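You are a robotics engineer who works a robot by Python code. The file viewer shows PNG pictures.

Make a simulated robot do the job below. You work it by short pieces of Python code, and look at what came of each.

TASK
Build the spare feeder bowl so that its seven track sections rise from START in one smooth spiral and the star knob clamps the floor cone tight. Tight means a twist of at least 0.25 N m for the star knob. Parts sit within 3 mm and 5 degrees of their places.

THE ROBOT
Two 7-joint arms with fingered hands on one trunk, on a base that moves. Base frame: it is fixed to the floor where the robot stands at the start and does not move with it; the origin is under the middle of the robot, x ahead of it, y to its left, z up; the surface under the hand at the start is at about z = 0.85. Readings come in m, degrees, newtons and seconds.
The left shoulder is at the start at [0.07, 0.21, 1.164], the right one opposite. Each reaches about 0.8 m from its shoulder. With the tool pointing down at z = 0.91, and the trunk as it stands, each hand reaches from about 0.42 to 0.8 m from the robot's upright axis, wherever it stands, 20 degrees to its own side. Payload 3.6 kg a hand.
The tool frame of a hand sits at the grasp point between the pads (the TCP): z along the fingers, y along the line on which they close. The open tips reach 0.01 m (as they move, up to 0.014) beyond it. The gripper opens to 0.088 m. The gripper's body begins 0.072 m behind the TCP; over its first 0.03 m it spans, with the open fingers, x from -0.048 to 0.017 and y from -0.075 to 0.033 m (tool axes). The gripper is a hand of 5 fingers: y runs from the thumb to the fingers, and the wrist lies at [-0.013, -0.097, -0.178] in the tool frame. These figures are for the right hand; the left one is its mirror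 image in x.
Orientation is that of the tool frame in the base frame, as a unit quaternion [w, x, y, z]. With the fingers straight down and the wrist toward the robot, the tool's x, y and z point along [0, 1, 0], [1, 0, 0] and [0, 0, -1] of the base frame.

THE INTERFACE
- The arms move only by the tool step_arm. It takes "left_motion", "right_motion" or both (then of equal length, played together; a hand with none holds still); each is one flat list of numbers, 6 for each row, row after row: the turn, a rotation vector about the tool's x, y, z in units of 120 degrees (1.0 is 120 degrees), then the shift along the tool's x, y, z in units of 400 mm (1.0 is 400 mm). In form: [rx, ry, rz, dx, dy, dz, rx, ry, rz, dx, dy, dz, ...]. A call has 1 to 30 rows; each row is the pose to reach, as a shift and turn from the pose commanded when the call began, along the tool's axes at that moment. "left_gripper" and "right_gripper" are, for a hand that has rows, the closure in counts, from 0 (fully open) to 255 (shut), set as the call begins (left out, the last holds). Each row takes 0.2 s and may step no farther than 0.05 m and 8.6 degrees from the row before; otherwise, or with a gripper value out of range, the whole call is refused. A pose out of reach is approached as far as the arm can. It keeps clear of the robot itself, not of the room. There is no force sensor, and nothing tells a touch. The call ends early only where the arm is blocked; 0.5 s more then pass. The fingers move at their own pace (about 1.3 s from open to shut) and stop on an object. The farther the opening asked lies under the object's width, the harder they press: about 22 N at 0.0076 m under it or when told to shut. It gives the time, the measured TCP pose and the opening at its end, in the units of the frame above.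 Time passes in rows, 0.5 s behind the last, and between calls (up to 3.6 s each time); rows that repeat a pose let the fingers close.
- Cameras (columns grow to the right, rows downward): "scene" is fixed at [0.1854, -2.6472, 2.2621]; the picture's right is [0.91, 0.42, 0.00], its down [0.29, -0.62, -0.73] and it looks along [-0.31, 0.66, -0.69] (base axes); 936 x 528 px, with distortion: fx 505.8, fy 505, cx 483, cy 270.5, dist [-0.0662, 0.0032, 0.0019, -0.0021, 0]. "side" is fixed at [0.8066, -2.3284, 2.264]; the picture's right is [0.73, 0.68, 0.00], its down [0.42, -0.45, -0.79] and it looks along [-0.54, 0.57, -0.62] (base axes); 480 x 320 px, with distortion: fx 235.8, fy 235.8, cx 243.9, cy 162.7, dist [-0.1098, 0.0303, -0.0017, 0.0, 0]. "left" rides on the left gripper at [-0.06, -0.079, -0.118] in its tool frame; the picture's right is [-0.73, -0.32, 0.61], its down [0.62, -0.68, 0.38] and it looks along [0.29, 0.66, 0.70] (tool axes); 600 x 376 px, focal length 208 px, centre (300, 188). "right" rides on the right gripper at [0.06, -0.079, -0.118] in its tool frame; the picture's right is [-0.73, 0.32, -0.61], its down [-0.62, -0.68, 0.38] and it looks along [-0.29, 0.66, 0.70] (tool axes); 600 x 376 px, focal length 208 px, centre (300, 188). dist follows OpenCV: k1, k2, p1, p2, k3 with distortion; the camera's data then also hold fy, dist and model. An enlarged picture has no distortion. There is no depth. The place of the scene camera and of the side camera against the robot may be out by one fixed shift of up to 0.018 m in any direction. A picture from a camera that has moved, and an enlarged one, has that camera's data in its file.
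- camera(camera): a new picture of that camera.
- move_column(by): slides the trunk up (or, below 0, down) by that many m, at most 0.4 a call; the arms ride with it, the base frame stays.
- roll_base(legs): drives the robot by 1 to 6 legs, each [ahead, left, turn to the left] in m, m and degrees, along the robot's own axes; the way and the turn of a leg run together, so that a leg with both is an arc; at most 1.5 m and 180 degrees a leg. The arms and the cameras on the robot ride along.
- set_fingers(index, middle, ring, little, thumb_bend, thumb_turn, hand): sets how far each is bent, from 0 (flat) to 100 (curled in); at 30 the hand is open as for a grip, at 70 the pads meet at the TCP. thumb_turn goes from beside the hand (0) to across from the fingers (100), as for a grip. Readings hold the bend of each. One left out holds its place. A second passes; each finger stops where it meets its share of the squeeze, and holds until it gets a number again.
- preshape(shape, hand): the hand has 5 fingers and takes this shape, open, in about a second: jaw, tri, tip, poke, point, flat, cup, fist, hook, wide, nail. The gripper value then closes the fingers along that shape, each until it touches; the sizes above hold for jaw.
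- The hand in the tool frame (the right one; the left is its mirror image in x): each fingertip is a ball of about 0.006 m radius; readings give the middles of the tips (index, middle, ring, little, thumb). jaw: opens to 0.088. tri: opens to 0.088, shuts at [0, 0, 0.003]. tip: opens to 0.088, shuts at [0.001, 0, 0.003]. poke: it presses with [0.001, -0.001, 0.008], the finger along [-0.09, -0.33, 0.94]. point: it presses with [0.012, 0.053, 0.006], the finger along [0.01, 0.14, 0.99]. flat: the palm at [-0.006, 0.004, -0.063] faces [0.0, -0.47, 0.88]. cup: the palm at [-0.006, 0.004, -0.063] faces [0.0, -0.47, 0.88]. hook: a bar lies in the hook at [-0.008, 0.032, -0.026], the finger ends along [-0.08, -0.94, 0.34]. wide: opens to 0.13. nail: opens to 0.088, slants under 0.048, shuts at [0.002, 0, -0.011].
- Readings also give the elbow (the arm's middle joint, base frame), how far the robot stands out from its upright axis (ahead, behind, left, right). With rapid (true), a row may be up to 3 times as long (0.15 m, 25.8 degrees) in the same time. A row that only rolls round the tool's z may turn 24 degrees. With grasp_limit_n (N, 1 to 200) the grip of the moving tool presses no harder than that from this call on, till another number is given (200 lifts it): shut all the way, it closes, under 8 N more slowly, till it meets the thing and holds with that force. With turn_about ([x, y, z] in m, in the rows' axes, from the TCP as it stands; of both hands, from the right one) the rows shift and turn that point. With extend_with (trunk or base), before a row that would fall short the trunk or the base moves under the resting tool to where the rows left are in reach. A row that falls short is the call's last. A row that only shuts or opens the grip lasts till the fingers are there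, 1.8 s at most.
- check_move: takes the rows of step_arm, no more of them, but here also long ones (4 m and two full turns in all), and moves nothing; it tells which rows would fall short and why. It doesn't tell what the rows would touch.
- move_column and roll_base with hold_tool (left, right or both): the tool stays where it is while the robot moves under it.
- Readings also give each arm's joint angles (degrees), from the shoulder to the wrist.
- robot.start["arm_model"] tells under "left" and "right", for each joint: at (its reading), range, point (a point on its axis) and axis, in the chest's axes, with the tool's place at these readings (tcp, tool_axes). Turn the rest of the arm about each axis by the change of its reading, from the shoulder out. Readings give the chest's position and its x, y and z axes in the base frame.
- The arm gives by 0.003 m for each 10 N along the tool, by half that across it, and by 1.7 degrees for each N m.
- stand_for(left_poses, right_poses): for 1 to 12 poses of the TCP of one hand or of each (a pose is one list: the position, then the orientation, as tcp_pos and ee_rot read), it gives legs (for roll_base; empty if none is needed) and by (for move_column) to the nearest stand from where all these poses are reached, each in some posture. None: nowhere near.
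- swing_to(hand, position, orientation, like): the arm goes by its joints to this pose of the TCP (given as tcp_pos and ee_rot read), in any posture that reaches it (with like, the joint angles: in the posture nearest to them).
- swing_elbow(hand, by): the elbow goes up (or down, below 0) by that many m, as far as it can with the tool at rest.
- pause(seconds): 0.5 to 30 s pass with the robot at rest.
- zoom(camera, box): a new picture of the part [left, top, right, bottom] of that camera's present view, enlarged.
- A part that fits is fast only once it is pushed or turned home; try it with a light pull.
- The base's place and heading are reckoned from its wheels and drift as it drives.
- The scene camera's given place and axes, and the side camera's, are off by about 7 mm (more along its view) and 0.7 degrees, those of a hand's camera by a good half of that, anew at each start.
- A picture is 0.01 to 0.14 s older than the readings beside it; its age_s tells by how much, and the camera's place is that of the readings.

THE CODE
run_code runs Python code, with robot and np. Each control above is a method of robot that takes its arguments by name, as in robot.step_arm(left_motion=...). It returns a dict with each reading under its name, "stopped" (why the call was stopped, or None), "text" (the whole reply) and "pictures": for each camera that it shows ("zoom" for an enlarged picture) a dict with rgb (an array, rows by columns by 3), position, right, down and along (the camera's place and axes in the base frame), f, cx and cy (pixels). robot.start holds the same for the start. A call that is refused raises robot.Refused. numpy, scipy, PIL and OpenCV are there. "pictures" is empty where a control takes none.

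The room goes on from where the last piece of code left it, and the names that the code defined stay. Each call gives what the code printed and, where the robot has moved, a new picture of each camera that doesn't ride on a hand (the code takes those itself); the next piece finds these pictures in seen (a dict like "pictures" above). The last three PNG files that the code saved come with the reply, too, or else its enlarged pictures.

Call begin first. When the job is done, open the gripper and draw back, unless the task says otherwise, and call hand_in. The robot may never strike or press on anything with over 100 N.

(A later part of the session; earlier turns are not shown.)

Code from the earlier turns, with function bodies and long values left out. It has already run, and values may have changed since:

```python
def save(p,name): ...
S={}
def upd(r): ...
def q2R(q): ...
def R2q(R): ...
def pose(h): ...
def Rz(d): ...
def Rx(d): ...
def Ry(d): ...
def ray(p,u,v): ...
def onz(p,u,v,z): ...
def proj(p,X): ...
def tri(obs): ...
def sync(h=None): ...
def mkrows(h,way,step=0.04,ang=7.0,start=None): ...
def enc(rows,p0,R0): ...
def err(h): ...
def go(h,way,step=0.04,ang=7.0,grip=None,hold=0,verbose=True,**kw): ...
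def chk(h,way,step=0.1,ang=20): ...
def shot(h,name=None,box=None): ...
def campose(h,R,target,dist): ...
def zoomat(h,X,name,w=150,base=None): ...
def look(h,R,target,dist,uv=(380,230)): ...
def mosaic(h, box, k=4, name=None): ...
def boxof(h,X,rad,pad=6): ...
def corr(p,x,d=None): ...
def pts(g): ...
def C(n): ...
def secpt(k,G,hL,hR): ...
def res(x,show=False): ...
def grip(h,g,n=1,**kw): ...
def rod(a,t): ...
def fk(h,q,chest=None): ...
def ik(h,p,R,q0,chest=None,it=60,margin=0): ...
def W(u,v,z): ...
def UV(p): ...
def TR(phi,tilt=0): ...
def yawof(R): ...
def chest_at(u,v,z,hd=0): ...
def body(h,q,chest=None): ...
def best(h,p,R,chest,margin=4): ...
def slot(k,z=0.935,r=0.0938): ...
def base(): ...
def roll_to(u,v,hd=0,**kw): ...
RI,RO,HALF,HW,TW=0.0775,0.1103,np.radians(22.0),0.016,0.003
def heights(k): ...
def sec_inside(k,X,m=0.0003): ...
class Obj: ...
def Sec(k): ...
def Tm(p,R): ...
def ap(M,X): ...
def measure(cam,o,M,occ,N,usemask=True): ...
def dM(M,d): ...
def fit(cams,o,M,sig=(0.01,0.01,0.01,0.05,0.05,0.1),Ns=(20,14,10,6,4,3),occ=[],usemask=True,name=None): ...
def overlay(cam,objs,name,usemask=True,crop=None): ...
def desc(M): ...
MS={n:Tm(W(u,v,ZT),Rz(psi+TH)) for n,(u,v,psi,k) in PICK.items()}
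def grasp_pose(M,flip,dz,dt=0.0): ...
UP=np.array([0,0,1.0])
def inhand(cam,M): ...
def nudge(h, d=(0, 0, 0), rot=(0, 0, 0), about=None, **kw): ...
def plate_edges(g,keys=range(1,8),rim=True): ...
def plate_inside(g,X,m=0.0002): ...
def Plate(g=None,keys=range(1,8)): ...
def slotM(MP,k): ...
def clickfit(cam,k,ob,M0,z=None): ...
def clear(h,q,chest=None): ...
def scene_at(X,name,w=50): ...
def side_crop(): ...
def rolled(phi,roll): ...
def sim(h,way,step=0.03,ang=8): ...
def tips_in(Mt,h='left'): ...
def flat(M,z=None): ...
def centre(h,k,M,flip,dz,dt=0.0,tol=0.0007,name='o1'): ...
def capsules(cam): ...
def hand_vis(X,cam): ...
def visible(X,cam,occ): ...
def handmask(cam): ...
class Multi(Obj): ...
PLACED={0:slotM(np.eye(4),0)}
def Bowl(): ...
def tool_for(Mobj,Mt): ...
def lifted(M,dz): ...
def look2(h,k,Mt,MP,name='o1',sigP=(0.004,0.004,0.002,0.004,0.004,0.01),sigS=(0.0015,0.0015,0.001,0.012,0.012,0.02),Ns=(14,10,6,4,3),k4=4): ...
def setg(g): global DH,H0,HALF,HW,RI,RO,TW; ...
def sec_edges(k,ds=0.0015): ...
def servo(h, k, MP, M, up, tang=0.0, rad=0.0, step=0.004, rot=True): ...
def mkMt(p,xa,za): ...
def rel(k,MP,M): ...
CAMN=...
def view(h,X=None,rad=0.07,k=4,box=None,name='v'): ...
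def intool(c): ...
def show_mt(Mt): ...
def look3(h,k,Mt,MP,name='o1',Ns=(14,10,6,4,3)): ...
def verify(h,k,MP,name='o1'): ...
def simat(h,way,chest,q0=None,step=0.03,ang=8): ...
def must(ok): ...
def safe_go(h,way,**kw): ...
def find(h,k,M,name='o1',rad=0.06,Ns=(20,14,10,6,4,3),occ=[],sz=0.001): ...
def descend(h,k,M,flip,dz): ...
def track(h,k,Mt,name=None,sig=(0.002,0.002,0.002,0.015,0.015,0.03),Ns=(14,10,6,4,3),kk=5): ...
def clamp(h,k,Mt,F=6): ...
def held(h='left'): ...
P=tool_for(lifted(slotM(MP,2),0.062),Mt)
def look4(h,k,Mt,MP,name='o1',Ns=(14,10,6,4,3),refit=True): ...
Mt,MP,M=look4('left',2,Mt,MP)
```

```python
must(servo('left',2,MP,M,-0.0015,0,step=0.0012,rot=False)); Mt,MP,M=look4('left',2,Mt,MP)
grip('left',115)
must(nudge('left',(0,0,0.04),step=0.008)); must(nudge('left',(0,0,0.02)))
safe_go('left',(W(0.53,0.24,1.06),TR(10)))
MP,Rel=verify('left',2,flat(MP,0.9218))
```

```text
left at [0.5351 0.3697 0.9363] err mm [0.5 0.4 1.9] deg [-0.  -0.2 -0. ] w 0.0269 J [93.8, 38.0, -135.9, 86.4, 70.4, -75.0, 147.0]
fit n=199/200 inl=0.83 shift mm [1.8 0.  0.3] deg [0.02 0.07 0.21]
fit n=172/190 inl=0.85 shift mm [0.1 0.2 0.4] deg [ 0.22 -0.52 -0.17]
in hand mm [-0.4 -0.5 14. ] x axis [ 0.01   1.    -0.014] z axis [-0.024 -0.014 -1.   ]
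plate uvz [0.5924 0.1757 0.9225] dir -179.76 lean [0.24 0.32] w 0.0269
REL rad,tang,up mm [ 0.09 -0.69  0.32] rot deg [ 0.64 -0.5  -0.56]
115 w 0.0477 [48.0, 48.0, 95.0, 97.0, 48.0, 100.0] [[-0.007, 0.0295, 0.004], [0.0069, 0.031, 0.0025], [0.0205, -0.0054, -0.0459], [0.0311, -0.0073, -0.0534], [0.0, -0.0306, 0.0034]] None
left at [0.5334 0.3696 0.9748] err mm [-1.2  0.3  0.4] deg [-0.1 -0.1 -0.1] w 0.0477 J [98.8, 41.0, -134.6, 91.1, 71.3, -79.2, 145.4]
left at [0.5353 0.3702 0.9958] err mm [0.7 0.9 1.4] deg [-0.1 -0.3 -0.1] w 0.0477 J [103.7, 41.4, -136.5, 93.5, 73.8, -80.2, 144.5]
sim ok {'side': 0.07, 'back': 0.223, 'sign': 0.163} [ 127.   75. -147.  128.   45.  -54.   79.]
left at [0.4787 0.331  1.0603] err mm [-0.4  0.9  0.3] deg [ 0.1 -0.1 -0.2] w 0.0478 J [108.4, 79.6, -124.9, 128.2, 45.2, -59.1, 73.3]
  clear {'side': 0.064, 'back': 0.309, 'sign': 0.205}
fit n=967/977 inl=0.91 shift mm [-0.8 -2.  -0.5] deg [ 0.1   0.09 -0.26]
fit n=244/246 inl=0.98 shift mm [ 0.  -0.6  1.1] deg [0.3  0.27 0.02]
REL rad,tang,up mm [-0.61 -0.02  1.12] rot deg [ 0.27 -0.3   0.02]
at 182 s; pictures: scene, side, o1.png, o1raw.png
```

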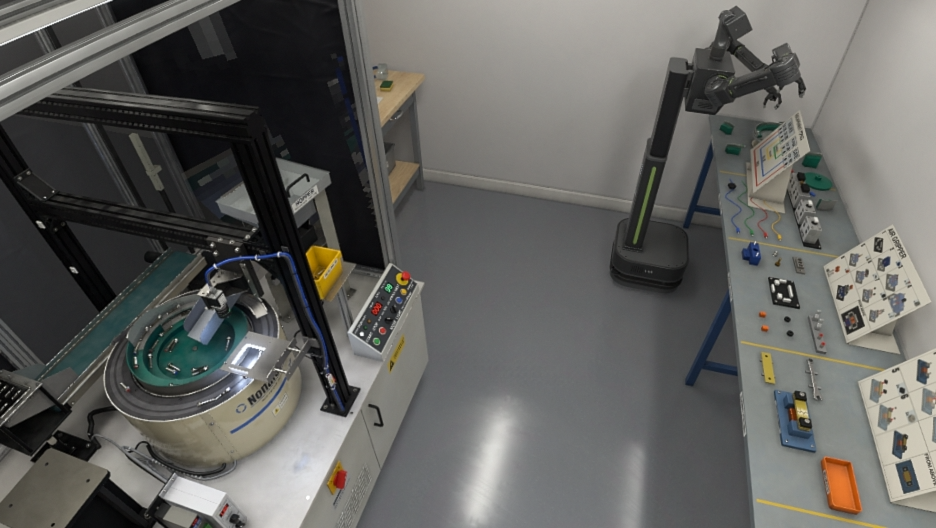

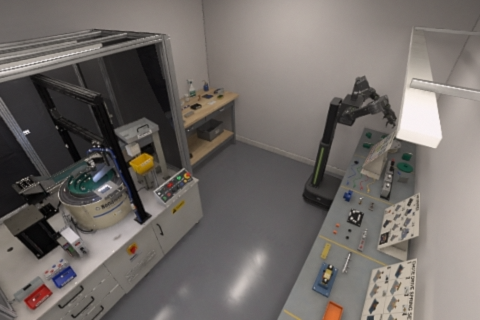

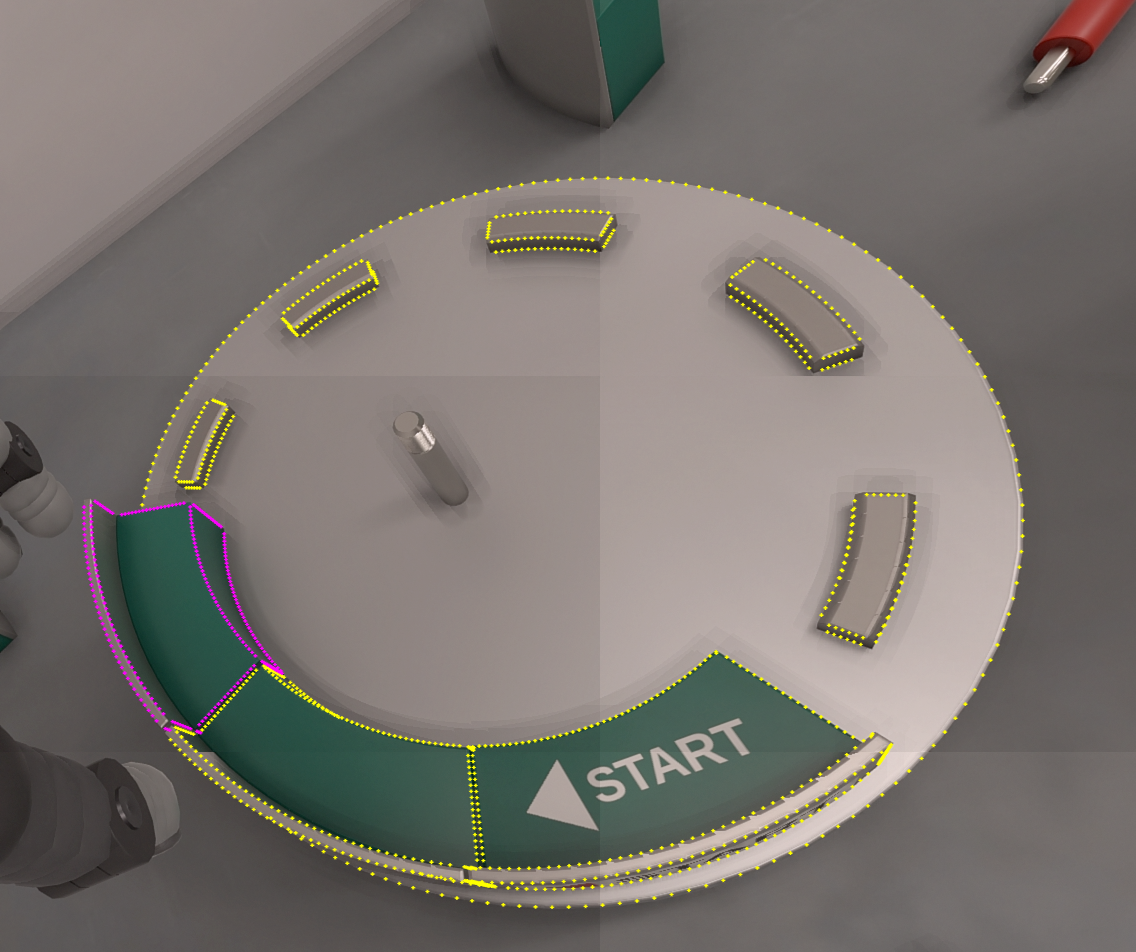

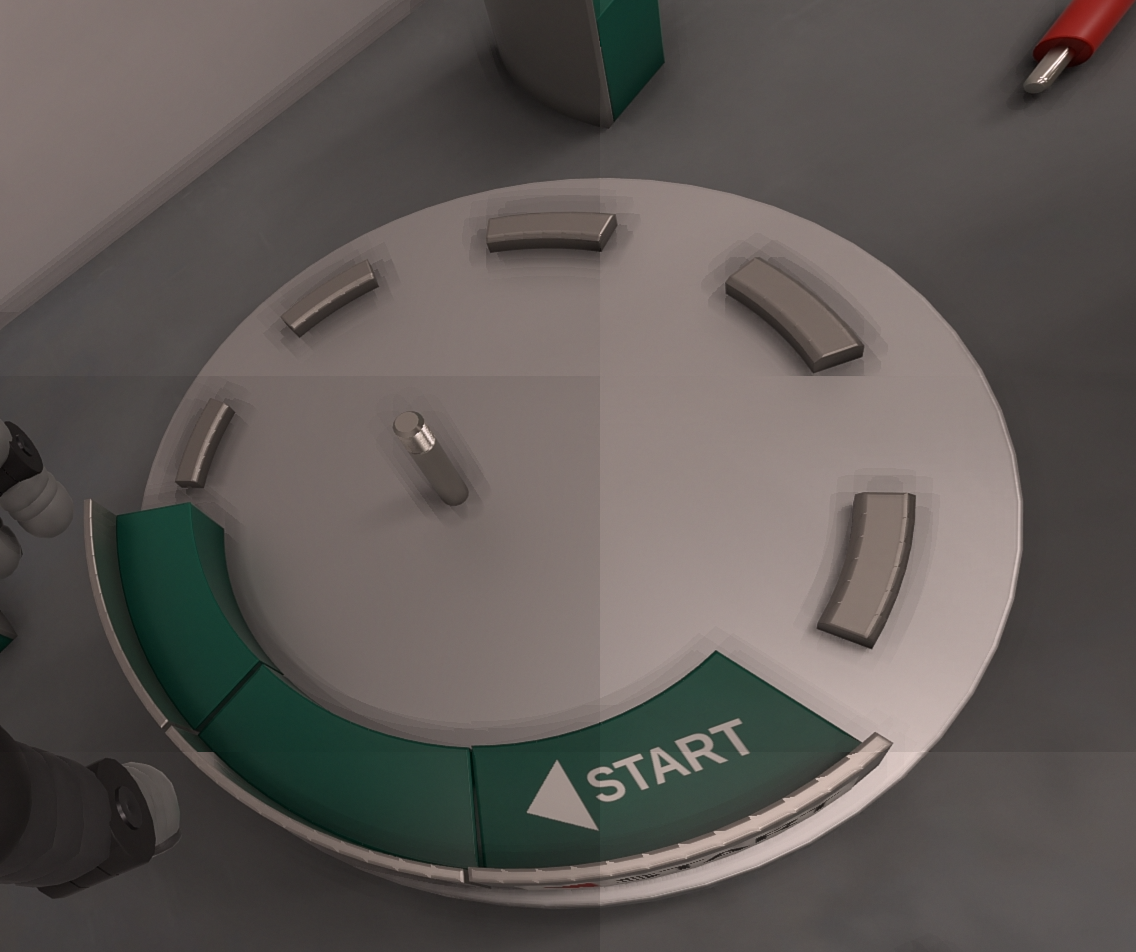

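```python
PLACED[2]=slotM(np.eye(4),2)
for ub,vb,zc,hd in[(-0.05,-0.2,1.32,0),(-0.05,-0.28,1.32,0),(-0.1,-0.2,1.32,0),(-0.05,-0.2,1.38,0),(0.0,-0.3,1.36,0),(-0.05,-0.25,1.32,15),(-0.1,-0.12,1.32,0)]:
    print(ub,vb,zc,hd,end=' ')
    simat('left',[(W(0.39,0.12,1.0),TR(10)),(W(0.37,0.075,0.96),TR(88)),(W(0.375,0.0513,0.93),TR(88)),(W(0.375,0.0513,0.872),TR(88))],chest_at(ub,vb,zc,hd))
for ub,vb,zc,hd in[(0.08,-0.083,1.32,0),(0.1,-0.2,1.32,0)]:
    simat('left',[(W(0.658,0.24,1.01),TR(45)),(W(0.658,0.24,0.94),TR(45))],chest_at(ub,vb,zc,hd))
```

```text
-0.05 -0.2 1.32 0 FAIL {'side': 0.184, 'back': 0.422, 'sign': 0.014} [98, 77, -130, 126, 30, -53, 86] [102, 34, -143, 112, 72, -80, 170] X[95, 30, -140, 106, 72, -80, 171] [83, 29, -136, 98, 65, -79, 171]
-0.05 -0.28 1.32 0 ok {'side': 0.255, 'back': 0.423, 'sign': 0.014} [102, 87, -131, 118, 38, -42, 67] [102, 49, -144, 112, 63, -80, 159] [96, 43, -142, 107, 63, -78, 163] [87, 38, -142, 98, 61, -73, 165]
-0.1 -0.2 1.32 0 ok {'side': 0.188, 'back': 0.423, 'sign': 0.014} [98, 69, -128, 116, 36, -49, 84] [99, 32, -139, 101, 74, -80, 161] [93, 27, -137, 95, 75, -79, 163] [85, 23, -138, 86, 72, -74, 163]
-0.05 -0.2 1.38 0 ok {'side': 0.184, 'back': 0.423, 'sign': 0.014} [88, 70, -131, 119, 19, -48, 97] [89, 34, -138, 104, 65, -80, 170] [83, 28, -136, 97, 65, -79, 171] [75, 24, -136, 86, 63, -74, 170]
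0.0 -0.3 1.36 0 ok {'side': 0.273, 'back': 0.393, 'sign': 0.014} [98, 94, -136, 119, 27, -36, 71] [94, 56, -144, 116, 52, -80, 164] [88, 49, -141, 111, 53, -79, 168] [79, 43, -141, 101, 51, -73, 171]
-0.05 -0.25 1.32 15 ok {'side': 0.212, 'back': 0.423, 'sign': 0.014} [96, 57, -126, 111, 39, -43, 77] [97, 23, -135, 99, 70, -80, 155] [92, 19, -134, 94, 70, -79, 158] [84, 15, -136, 85, 67, -75, 158]
-0.1 -0.12 1.32 0 ok {'side': 0.112, 'back': 0.423, 'sign': 0.014} [95, 57, -125, 119, 34, -59, 97] [99, 18, -138, 97, 83, -80, 167] [93, 13, -137, 90, 84, -79, 167] [85, 10, -139, 81, 81, -75, 167]
ok {'side': 0.077, 'back': 0.191, 'sign': 0.153} [94, 48, -121, 93, 51, -67, 107] [86, 43, -123, 85, 46, -61, 112]
ok {'side': 0.186, 'back': 0.191, 'sign': 0.091} [97, 62, -125, 90, 51, -57, 94] [87, 56, -126, 82, 46, -49, 102]
at 182 s; pictures: none, as the robot has not moved
```

```python
safe_go('left',(W(0.56,0.26,1.05),TR(10)))
r=roll_to(-0.08,-0.2,0.3)
grip('left',100)
safe_go('left',(W(0.33,0.16,1.0),TR(-15)))
shot('left','s1')
MD=find('left',3,MS['D'])
c=view('left',[*W(0.46,-0.04,0.93)],0.08); save(c,'o2.png')
```

```text
sim ok {'side': 0.066, 'back': 0.277, 'sign': 0.206} [ 107.   76. -125.  119.   48.  -53.   70.]
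left at [0.5055 0.3578 1.0499] err mm [ 0.4  2.7 -0.1] deg [-0.   0.2 -0.2] w 0.0477 J [106.6, 76.9, -124.4, 119.8, 47.7, -53.7, 69.6]
  clear {'side': 0.067, 'back': 0.279, 'sign': 0.212}
base [-0.0858 -0.2064  0.3   ] None out [0.541, 0.267, 0.574, 0.426] chest z 1.3099
100 w 0.0533 [46.0, 46.0, 95.0, 96.0, 46.0, 100.0] [[-0.007, 0.0331, 0.004], [0.0074, 0.0338, 0.0029], [0.0205, -0.0054, -0.0459], [0.0304, -0.0067, -0.0516], [-0.0004, -0.0326, 0.0025]] None
sim ok {'side': 0.176, 'back': 0.455, 'sign': 0.192} [ 104.   92. -130.  121.   57.  -33.   29.]
left at [0.2998 0.2165 0.9985] err mm [ 3.3  0.6 -1.5] deg [ 0.2 -0.3  0. ] w 0.0533 J [101.7, 91.9, -128.5, 121.2, 55.2, -33.1, 30.5]
  clear {'side': 0.176, 'back': 0.503, 'sign': 0.208}
fit n=328/329 inl=0.89 shift mm [ 2.7 -1.6 -0.4] deg [-0.05  0.04 -0.54]
uvz [0.3777 0.0497 0.8511] dir 87.76 lean [0.04 0.05]
at 187 s; pictures: scene, side, s1.png, o1.png, o2.png
```

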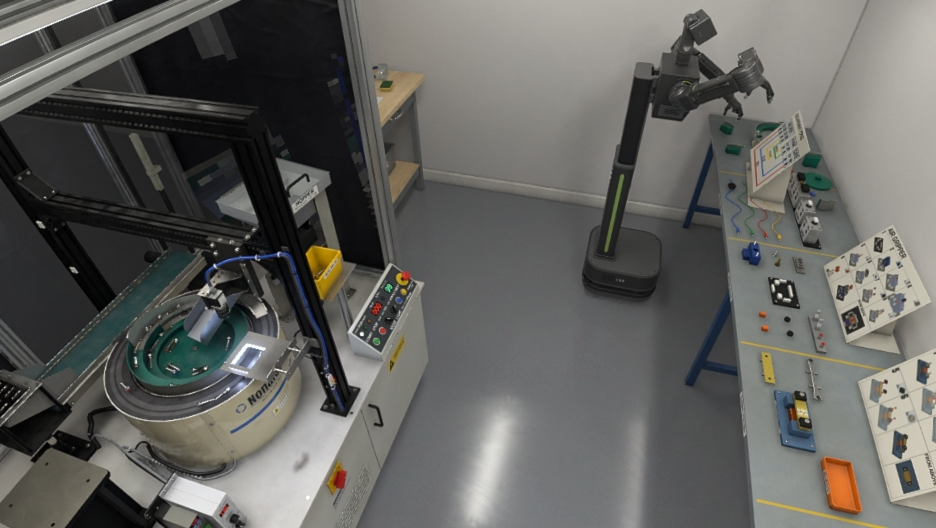

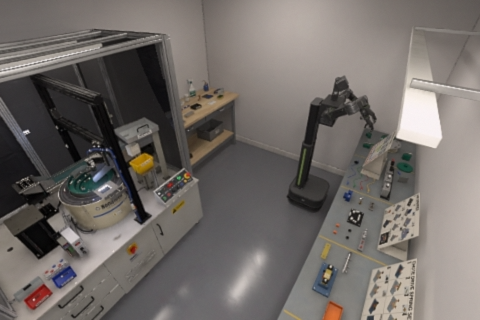

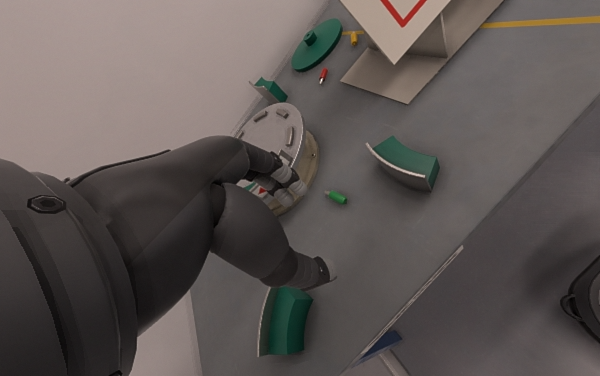

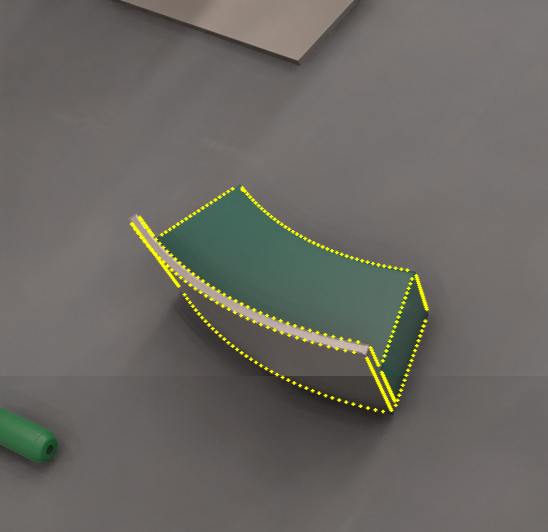

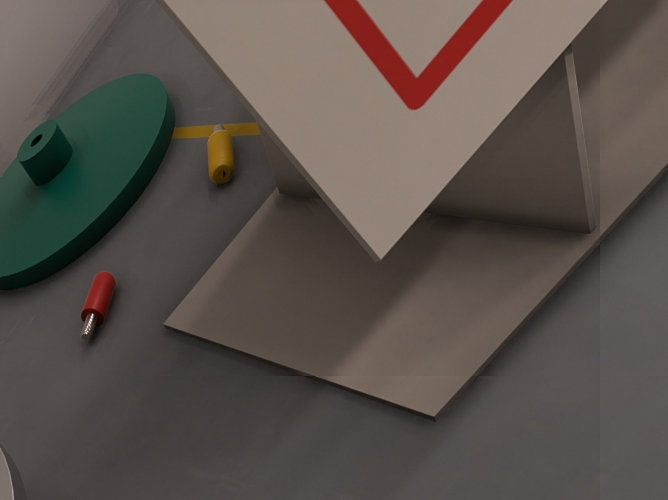

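```python
print(proj(c,W(0.44,-0.0354,0.925)),proj(c,W(0.47,-0.037,0.975)))
safe_go('left',[(W(0.365,0.085,0.96),TR(87.8))],step=0.03,ang=7)
Mt=descend('left',3,MD,0,0.019)
print(clear('left',S['left_joint angles']))
scene_at(pose('left')[0]+0.07*UP,'zs',110)
```

```text
[381.0635 262.6625] [247.9821 113.1792]
sim ok {'side': 0.176, 'back': 0.433, 'sign': 0.076} [ 102.   36. -140.  107.   72.  -81.  162.]
left at [0.3462 0.1458 0.9597] err mm [ 2.  -2.5 -0.3] deg [ 0. -0.  0.] w 0.0533 J [101.4, 35.3, -139.9, 107.2, 72.2, -81.1, 163.2]
  clear {'side': 0.32, 'back': 0.435, 'sign': 0.077}
sim ok {'side': 0.339, 'back': 0.42, 'sign': 0.035} [  93.   28. -138.   98.   73.  -79.  165.]
left at [0.3626 0.1191 0.9173] err mm [-0.2  2.  -0.6] deg [0.1 0.1 0.2] w 0.0533 J [93.2, 28.3, -137.2, 98.5, 72.3, -79.9, 164.9]
  clear {'side': 0.354, 'back': 0.423, 'sign': 0.039}
fit n=232/236 inl=0.89 shift mm [0.9 3.9 0.8] deg [ 0.01  0.04 -0.2 ]
uvz [0.3787 0.0536 0.8524] dir 87.56 lean [ 0.04 -0.01]
left at [0.362  0.1215 0.8726] err mm [-1.2  2.4 -0.3] deg [ 0.1  0.2 -0. ] w 0.0533 J [87.1, 25.7, -138.6, 91.6, 69.9, -75.7, 164.8]
fit n=198/201 inl=0.72 shift mm [-1.7 -0.6  0.5] deg [-0.02  0.07  0.59]
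uvz [0.377  0.0529 0.852 ] dir 88.15 lean [0.07 0.02]
  off mm [-0.7 -1.2 -1.6] yaw 0.78
fit n=193/202 inl=0.81 shift mm [-0.2  0.3  0.8] deg [-0.02 -0.04 -0.74]
uvz [0.3768 0.0533 0.8523] dir 87.41 lean [-0.04  0.02]
  off mm [-0.1 -0.9  0.7] yaw -0.76
in hand mm [-0.  -2.2 18.3] x axis [-0.013  1.     0.003] z axis [ 0.005  0.003 -1.   ]
{'side': 0.367, 'back': 0.422, 'sign': 0.014}
at 194 s; pictures: scene, side, o1.png, zs.png
```

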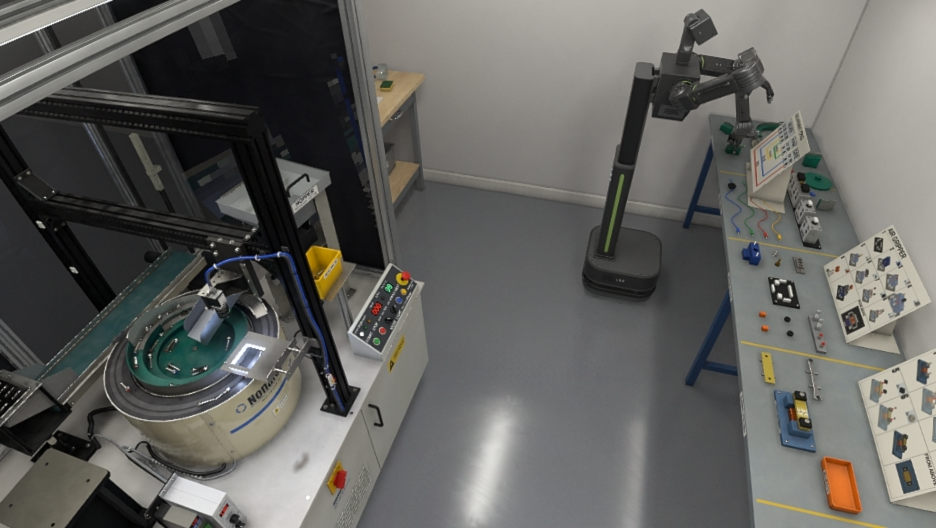

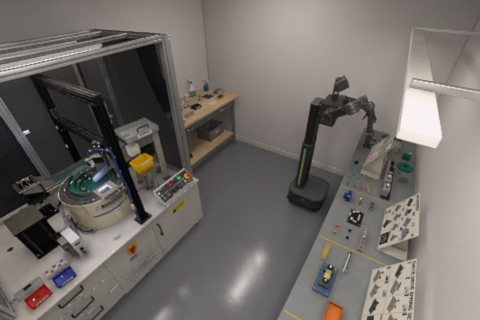

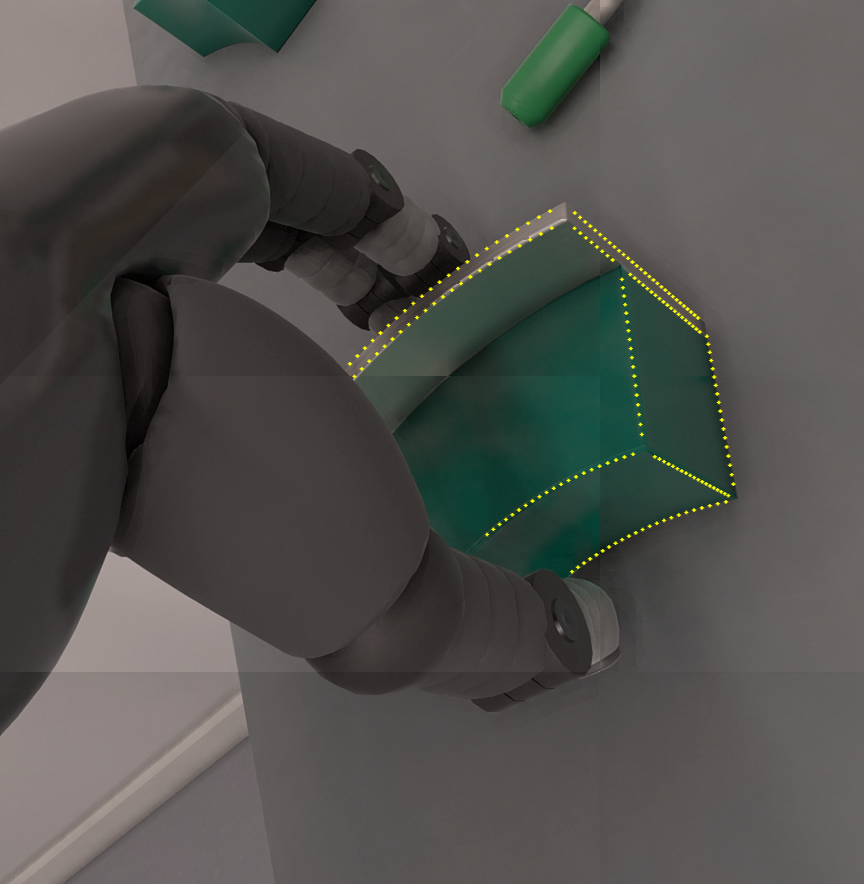

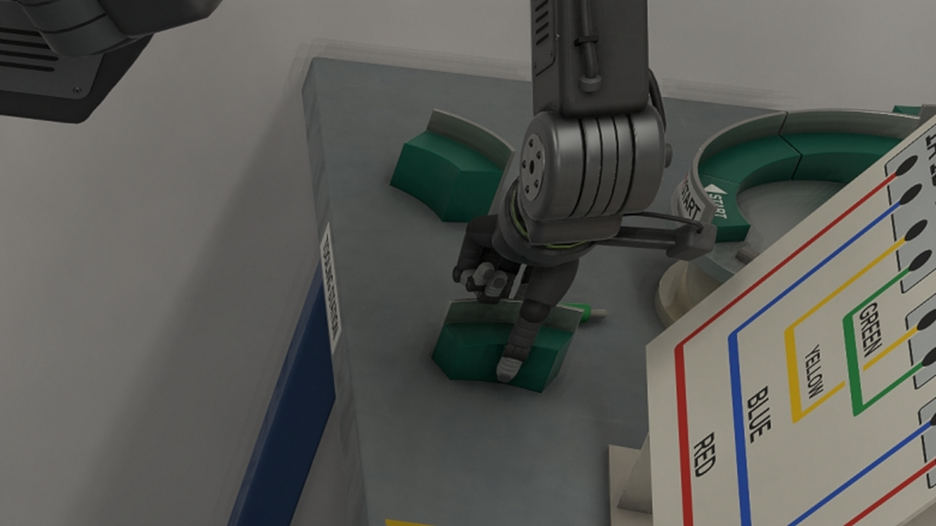

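```python
Mt=clamp('left',3,Mt); held()
must(nudge('left',(0,0.0,0.04),step=0.006)); held()
must(nudge('left',(0.0,0.06,0.04),(0,0,-42),step=0.007,ang=3)); held()
must(nudge('left',(0.0,0.0,0.065),step=0.007)); held()
Mt=track('left',3,Mt,'o2')
```

```text
140 w 0.0387 [52.0, 52.0, 95.0, 96.0, 52.0, 100.0] [[-0.0073, 0.0267, 0.0032], [0.0066, 0.0253, 0.0025], [0.0205, -0.0054, -0.0459], [0.0304, -0.0067, -0.0516], [-0.0001, -0.0251, 0.0034]] None
255 w 0.0276 [58.0, 58.0, 98.0, 99.0, 57.0, 100.0] [[-0.0083, 0.0183, 0.0036], [0.0067, 0.0193, 0.0027], [0.0204, -0.006, -0.0498], [0.0302, -0.0069, -0.0564], [-0.0003, -0.0226, 0.0021]] None
fit n=193/197 inl=0.82 shift mm [ 0.5  1.8 -0.1] deg [-0.09 -0.16  0.54]
in hand mm [-0.4 -0.4 18.4] x axis [-0.004  1.     0.004] z axis [ 0.007  0.004 -1.   ]
   uvz [0.3771 0.0551 0.8522] dir 88.06 lean [-0.19  0.1 ] w 0.0275 [[-0.0083, 0.0183, 0.0036], [0.0067, 0.0193, 0.0027], [-0.0003, -0.0226, 0.0021]]
  tip 0 r 111.6 ang -4.1 z 14.8
  tip 1 r 112.4 ang 3.6 z 15.8
  tip 2 r 90.7 ang 13.8 z 73.0
  tip 4 r 70.3 ang -0.1 z 16.2
left at [0.362  0.1202 0.8747] err mm [-0.7  2.4 -1.6] deg [0.1 0.2 0. ] w 0.0273 J [87.2, 25.8, -138.1, 91.8, 70.5, -76.4, 165.1]
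fit n=196/199 inl=0.82 shift mm [ 0.  -0.3 -0.1] deg [-0.09  0.17 -0.53]
in hand mm [-0.5 -0.7 18.5] x axis [-0.013  1.     0.006] z axis [ 0.004  0.006 -1.   ]
   uvz [0.378  0.0534 0.8563] dir 87.42 lean [0.09 0.19] w 0.0273 [[-0.0083, 0.0183, 0.0036], [0.0067, 0.0193, 0.0027], [-0.0003, -0.0226, 0.0021]]
left at [0.3625 0.1201 0.9161] err mm [-0.2  2.3 -0.2] deg [0.1 0.2 0. ] w 0.0268 J [93.8, 28.1, -137.8, 98.3, 73.1, -79.4, 164.7]
left at [0.3533 0.1782 0.957 ] err mm [1.2 1.4 0.7] deg [0.1 0.2 0. ] w 0.0269 J [100.8, 53.0, -139.7, 116.9, 39.2, -70.8, 130.4]
left at [0.3526 0.1786 1.021 ] err mm [ 0.5  1.8 -0.3] deg [ 0.1  0.1 -0.1] w 0.0271 J [106.5, 59.6, -133.0, 122.7, 45.2, -77.6, 121.0]
fit n=204/205 inl=0.83 shift mm [0.1 0.1 0.2] deg [ 0.7  -0.16  0.36]
in hand mm [-0.5 -0.5 18.3] x axis [-0.007  1.    -0.005] z axis [-0.002 -0.005 -1.   ]
   uvz [0.3786 0.1127 1.0027] dir 45.68 lean [-0.07 -0.45] w 0.0271 [[-0.0068, 0.0195, 0.0028], [0.0071, 0.0201, 0.0031], [0.0003, -0.0215, 0.0035]]
at 209 s; pictures: scene, side, o2.png
```

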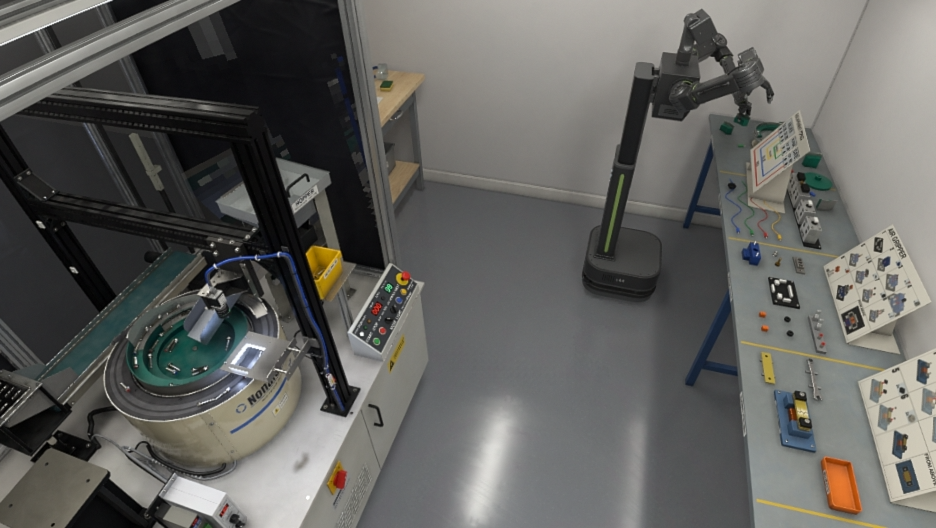

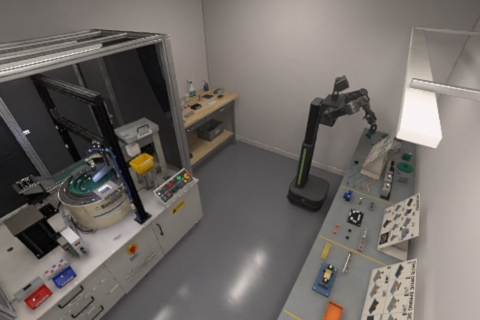

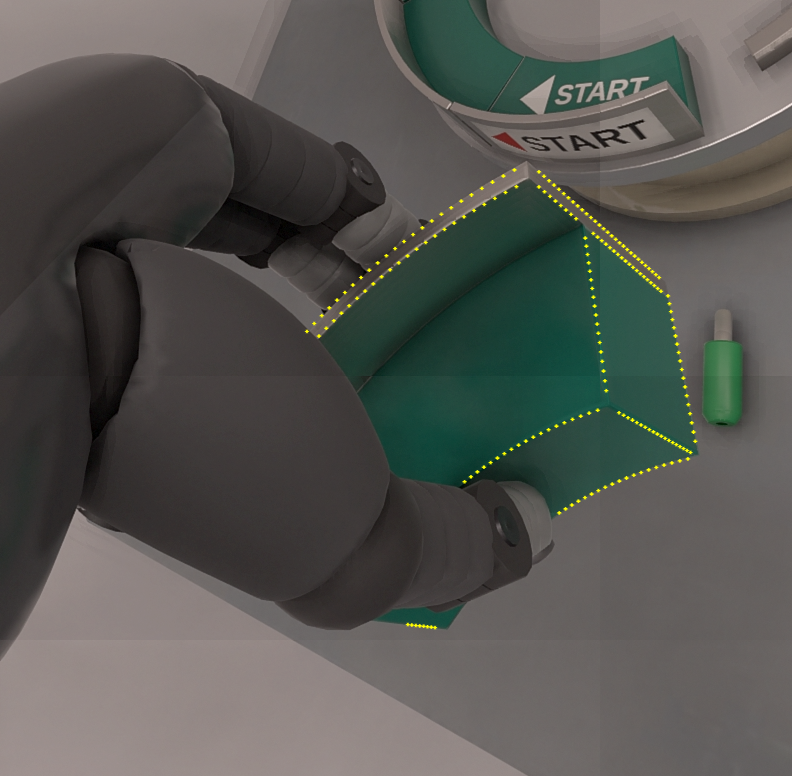

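```python
r=roll_to(0.10,-0.09,0.3); held()
def approach(h,k,Mt,MP,up0=None,tang0=-0.0012):
    nb=max([heights(j)[1 if j==k-1 else 0]+HW for j in(k-1,(k+1)%8) if j in PLACED]+[0.02])
    P=tool_for(lifted(slotM(MP,k),up0 or max(nb+0.02,0.06)),Mt); sim(h,[P,tool_for(slotM(MP,k),Mt)])
    sync(h); safe_go(h,P,step=0.012,ang=4); held(h)
    Mt=track(h,k,Mt)
    Mt,MP,M=look4(h,k,Mt,flat(MP,0.922),Ns=(36,24,16,10,6,4,3))
    return Mt,MP,M,nb
def lower(h,k,Mt,MP,M,ups,tangs,refit=True):
    for up,tg in zip(ups,tangs):
        must(servo(h,k,MP,M,up,tg,step=0.004 if up>0.008 else 0.0015,rot=up>0.008)); Mt,MP,M=look4(h,k,Mt,MP,refit=refit); held(h)
        Rel=np.linalg.inv(slotM(MP,k))@M
        if abs(Rel[2,3]-up)>0.003 or np.abs(Rel[:2,3]-[0,tg]).max()>0.003: raise RuntimeError('not where expected')
    return Mt,MP,M
Mt,MP,M,nb=approach('left',3,Mt,MP)
```

```text
base [ 0.1043 -0.0881  0.    ] None out [0.502, 0.267, 0.54, 0.427] chest z 1.3129
sim ok {'side': 0.124, 'back': 0.192, 'sign': 0.14} [  92.   45. -131.   91.   47.  -60.  117.]
sim ok {'side': 0.124, 'back': 0.192, 'sign': 0.14} [ 100.   48. -130.   98.   52.  -65.  112.]
left at [0.6063 0.3541 0.9986] err mm [ 2.   1.6 -2.9] deg [0.2 0.4 0.1] w 0.027 J [100.3, 48.9, -129.1, 98.7, 51.7, -66.3, 111.6]
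  clear {'side': 0.149, 'back': 0.19, 'sign': 0.165}
fit n=206/207 inl=0.83 shift mm [-0.1 -0.3  0.2] deg [-0.65 -0.61  0.84]
in hand mm [-0.7 -0.8 18.2] x axis [ 0.008  1.    -0.004] z axis [ 0.013 -0.004 -1.   ]
   uvz [0.6592 0.2401 0.9804] dir 45.91 lean [-0.11  0.3 ] w 0.027 [[-0.0068, 0.0195, 0.0028], [0.0064, 0.019, 0.004], [-0.0003, -0.0206, 0.0034]]
fit n=479/481 inl=0.81 shift mm [ 1.7  0.6 -0.5] deg [0.13 0.   0.02]
fit n=206/207 inl=0.88 shift mm [-0.  -0.  -0.2] deg [-0.15  0.05 -0.  ]
in hand mm [-0.7 -0.8 18.3] x axis [ 0.008  1.    -0.002] z axis [ 0.015 -0.002 -1.   ]
plate uvz [0.5933 0.1742 0.9215] dir -180.00 lean [ 0.   -0.13] w 0.027
REL rad,tang,up mm [ 0.66  0.08 58.59] rot deg [-0.46  0.37  0.9 ]
at 213 s; pictures: scene, side, o1.png
```

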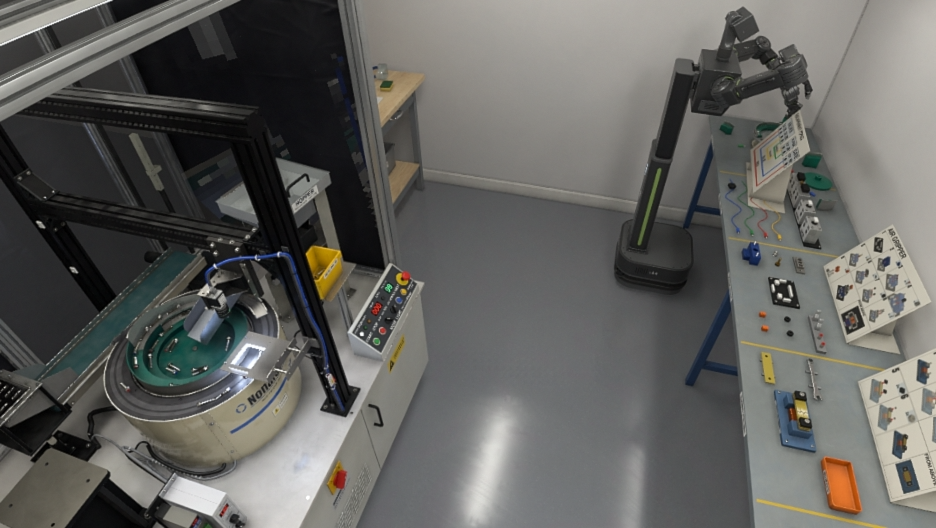

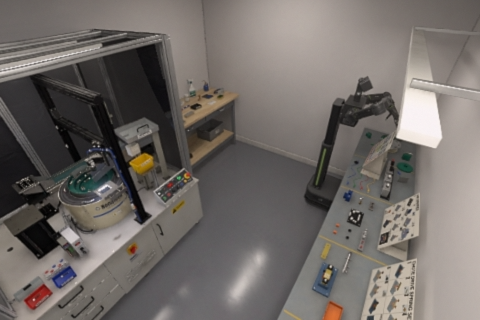

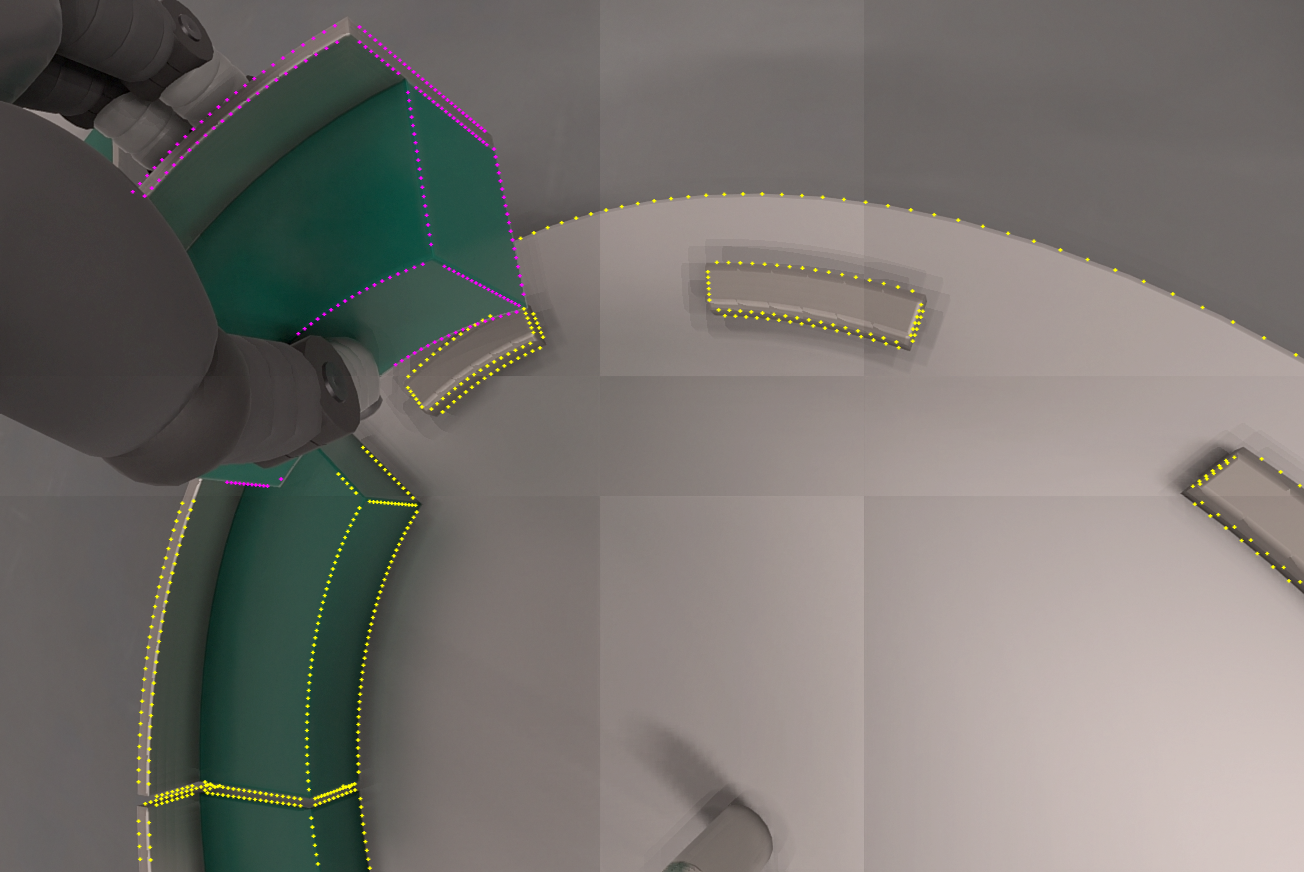

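```python
Mt,MP,M=lower('left',3,Mt,MP,M,[0.044,0.018,0.0085,0.0072,0.003],[-0.0015,-0.0012,0,0,0])
```

```text
left at [0.6081 0.3518 0.9849] err mm [ 2.8  0.9 -2. ] deg [0.1 0.6 0.2] w 0.027 J [96.0, 48.7, -126.3, 97.2, 49.3, -66.4, 111.0]
fit n=433/436 inl=0.78 shift mm [ 0.7 -0.3  0.7] deg [0.13 0.04 0.12]
fit n=207/208 inl=0.86 shift mm [-0.   0.  -0.3] deg [-0.19  0.07  0.04]
in hand mm [-0.7 -0.8 18.6] x axis [0.008 1.    0.001] z axis [ 0.016  0.001 -1.   ]
plate uvz [0.594  0.174  0.9223] dir -179.88 lean [ 0.04 -0.26] w 0.027
REL rad,tang,up mm [-0.47 -1.93 43.8 ] rot deg [-0.12  0.43 -0.02]
left at [0.6084 0.3526 0.9569] err mm [ 3.5  0.9 -4.2] deg [-0.3  0.2  0. ] w 0.027 J [92.0, 47.4, -126.0, 94.7, 46.3, -64.5, 113.4]
fit n=359/372 inl=0.65 shift mm [ 0.1  0.7 -1.4] deg [-0.05  0.03 -0.1 ]
fit n=207/208 inl=0.86 shift mm [0.3 0.  0. ] deg [-0.03 -0.22  0.  ]
in hand mm [-0.9 -0.6 18.6] x axis [ 0.008  1.    -0.001] z axis [ 0.019 -0.001 -1.   ]
plate uvz [0.5941 0.1746 0.9208] dir -179.97 lean [ 0.08 -0.21] w 0.027
REL rad,tang,up mm [ 0.1  -2.43 17.33] rot deg [-0.66 -0.12 -0.03]
left at [0.6053 0.354  0.9495] err mm [ 2.3  1.1 -2.8] deg [0.2 0.1 0. ] w 0.027 J [90.9, 46.9, -126.3, 94.1, 45.5, -64.8, 113.8]
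fit n=346/349 inl=0.68 shift mm [-0.  -0.5  1.2] deg [0.03 0.08 0.04]
fit n=207/208 inl=0.88 shift mm [ 0.   0.1 -0.1] deg [0.21 0.19 0.13]
in hand mm [-0.8 -0.5 18.7] x axis [ 0.01   1.    -0.001] z axis [ 0.014 -0.001 -1.   ]
plate uvz [0.594  0.1741 0.922 ] dir -179.93 lean [ 0.15 -0.24] w 0.027
REL rad,tang,up mm [0.04 1.47 8.68] rot deg [ 0.37 -0.51  0.05]
left at [0.6071 0.3522 0.9472] err mm [ 2.9  0.1 -3.6] deg [0.2 0.1 0. ] w 0.027 J [90.6, 46.5, -126.2, 93.6, 45.5, -64.6, 113.9]
fit n=325/329 inl=0.65 shift mm [ 0.5 -1.  -0.5] deg [0.04 0.04 0.05]
fit n=205/206 inl=0.88 shift mm [-0.6 -0.1  0.3] deg [-0.09 -0.19  0.12]
in hand mm [-0.5 -0.9 18.4] x axis [ 0.013  1.    -0.002] z axis [ 0.018 -0.002 -1.   ]
plate uvz [0.5945 0.1731 0.9215] dir -179.88 lean [ 0.19 -0.28] w 0.027
REL rad,tang,up mm [-0.5   0.29  7.2 ] rot deg [ 0.12 -0.57  0.13]
left at [0.6068 0.3536 0.9449] err mm [ 2.1  1.3 -1.7] deg [0.2 0.1 0. ] w 0.0272 J [90.1, 46.3, -126.1, 93.1, 45.3, -64.3, 114.0]
fit n=249/252 inl=0.82 shift mm [-0.6  1.   1.3] deg [-0.1   0.06 -0.04]
fit n=201/205 inl=0.89 shift mm [ 0.4  0.2 -0.2] deg [-0.1   0.13 -1.08]
in hand mm [-0.6 -0.5 18.6] x axis [-0.006  1.     0.   ] z axis [ 0.018  0.    -1.   ]
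plate uvz [0.5939 0.1741 0.9228] dir -179.93 lean [ 0.25 -0.18] w 0.0272
REL rad,tang,up mm [0.64 0.16 3.56] rot deg [ 0.16 -0.53 -0.91]
at 219 s; pictures: scene, side, o1.png
```

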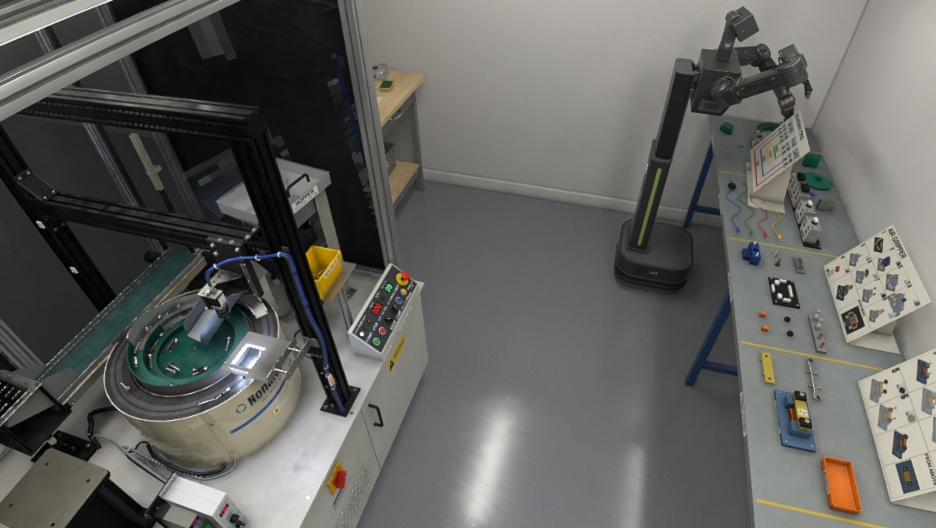

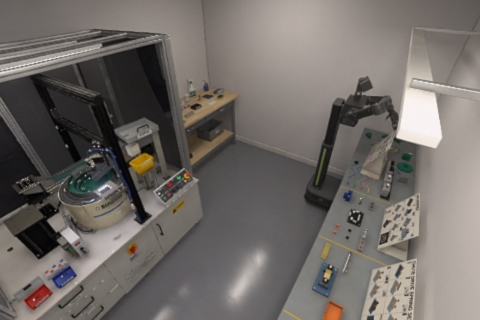

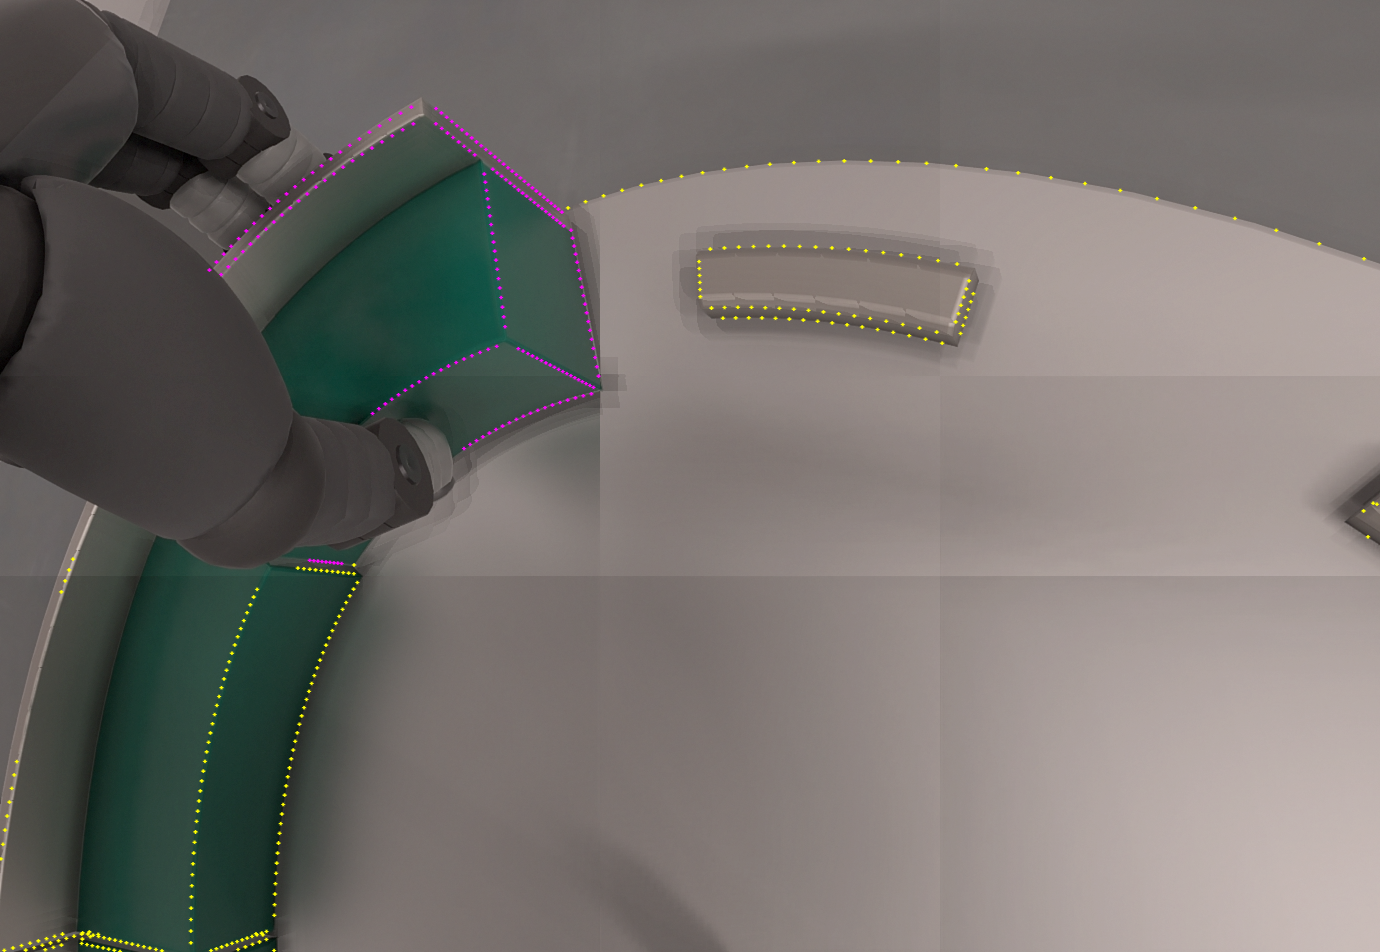

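```python
def seat(h,k,Mt,MP,M,press=0.0015):
    Rel=np.linalg.inv(slotM(MP,k))@M
    must(nudge(h,(0,0,-Rel[2,3]-press),step=0.0012)); Mt,MP,M=look4(h,k,Mt,MP)
    Rel=np.linalg.inv(slotM(MP,k))@M
    if Rel[2,3]>0.002: raise RuntimeError('not seated')
    grip(h,115); must(nudge(h,(0,0,0.045),step=0.008)); must(nudge(h,(0,0,0.025))); return MP
MP=seat('left',3,Mt,MP,M)
sync('left'); safe_go('left',(W(0.53,0.27,1.07),TR(0)))
MP,Rel=verify('left',3,flat(MP,0.9218)); PLACED[3]=slotM(np.eye(4),3)
```

```text
left at [0.607  0.3552 0.9405] err mm [ 2.3  2.9 -1. ] deg [0.2 0.1 0. ] w 0.0277 J [89.5, 46.0, -126.0, 92.4, 45.0, -63.9, 114.1]
fit n=182/182 inl=0.83 shift mm [ 0.1  0.8 -0.3] deg [ 0.04 -0.01  0.3 ]
fit n=194/200 inl=0.83 shift mm [ 0.  -0.2  0.3] deg [ 0.29 -0.04  0.54]
in hand mm [-0.7 -0.6 18.3] x axis [ 0.003  1.    -0.004] z axis [ 0.014 -0.004 -1.   ]
plate uvz [0.5941 0.175  0.9225] dir -179.63 lean [ 0.25 -0.22] w 0.0277
REL rad,tang,up mm [ 1.27 -0.22 -0.29] rot deg [ 0.32 -0.72 -0.67]
115 w 0.0483 [49.0, 48.0, 95.0, 96.0, 47.0, 100.0] [[-0.0077, 0.0289, 0.0026], [0.0065, 0.0306, 0.0037], [0.0204, -0.0055, -0.0466], [0.0296, -0.0066, -0.0523], [-0.0001, -0.0315, 0.0027]] None
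left at [0.6086 0.3543 0.9829] err mm [ 3.9  2.  -3.6] deg [0.2 0.1 0. ] w 0.0483 J [94.3, 49.1, -124.0, 97.0, 48.0, -68.0, 110.1]
left at [0.6083 0.3556 1.0089] err mm [ 3.6  3.3 -2.6] deg [0.2 0.1 0. ] w 0.0483 J [96.9, 50.7, -122.7, 99.0, 49.8, -70.3, 107.7]
sim ok {'side': 0.06, 'back': 0.206, 'sign': 0.16} [ 115.   93. -128.  128.   54.  -53.   47.]
left at [0.4747 0.3588 1.0704] err mm [ 0.9 -0.8  0.4] deg [ 0.1 -0.1  0.1] w 0.0483 J [110.8, 92.8, -124.0, 128.9, 53.4, -52.5, 48.6]
  clear {'side': 0.059, 'back': 0.308, 'sign': 0.249}
fit n=1158/1162 inl=0.88 shift mm [-0.6 -2.1 -0.4] deg [ 0.15  0.18 -0.3 ]
fit n=253/253 inl=0.98 shift mm [0.1 0.5 0.7] deg [ 0.4  -0.39  0.23]
REL rad,tang,up mm [0.39 0.26 0.74] rot deg [ 0.01 -0.56  0.23]
at 227 s; pictures: scene, side, o1.png, o1raw.png
```

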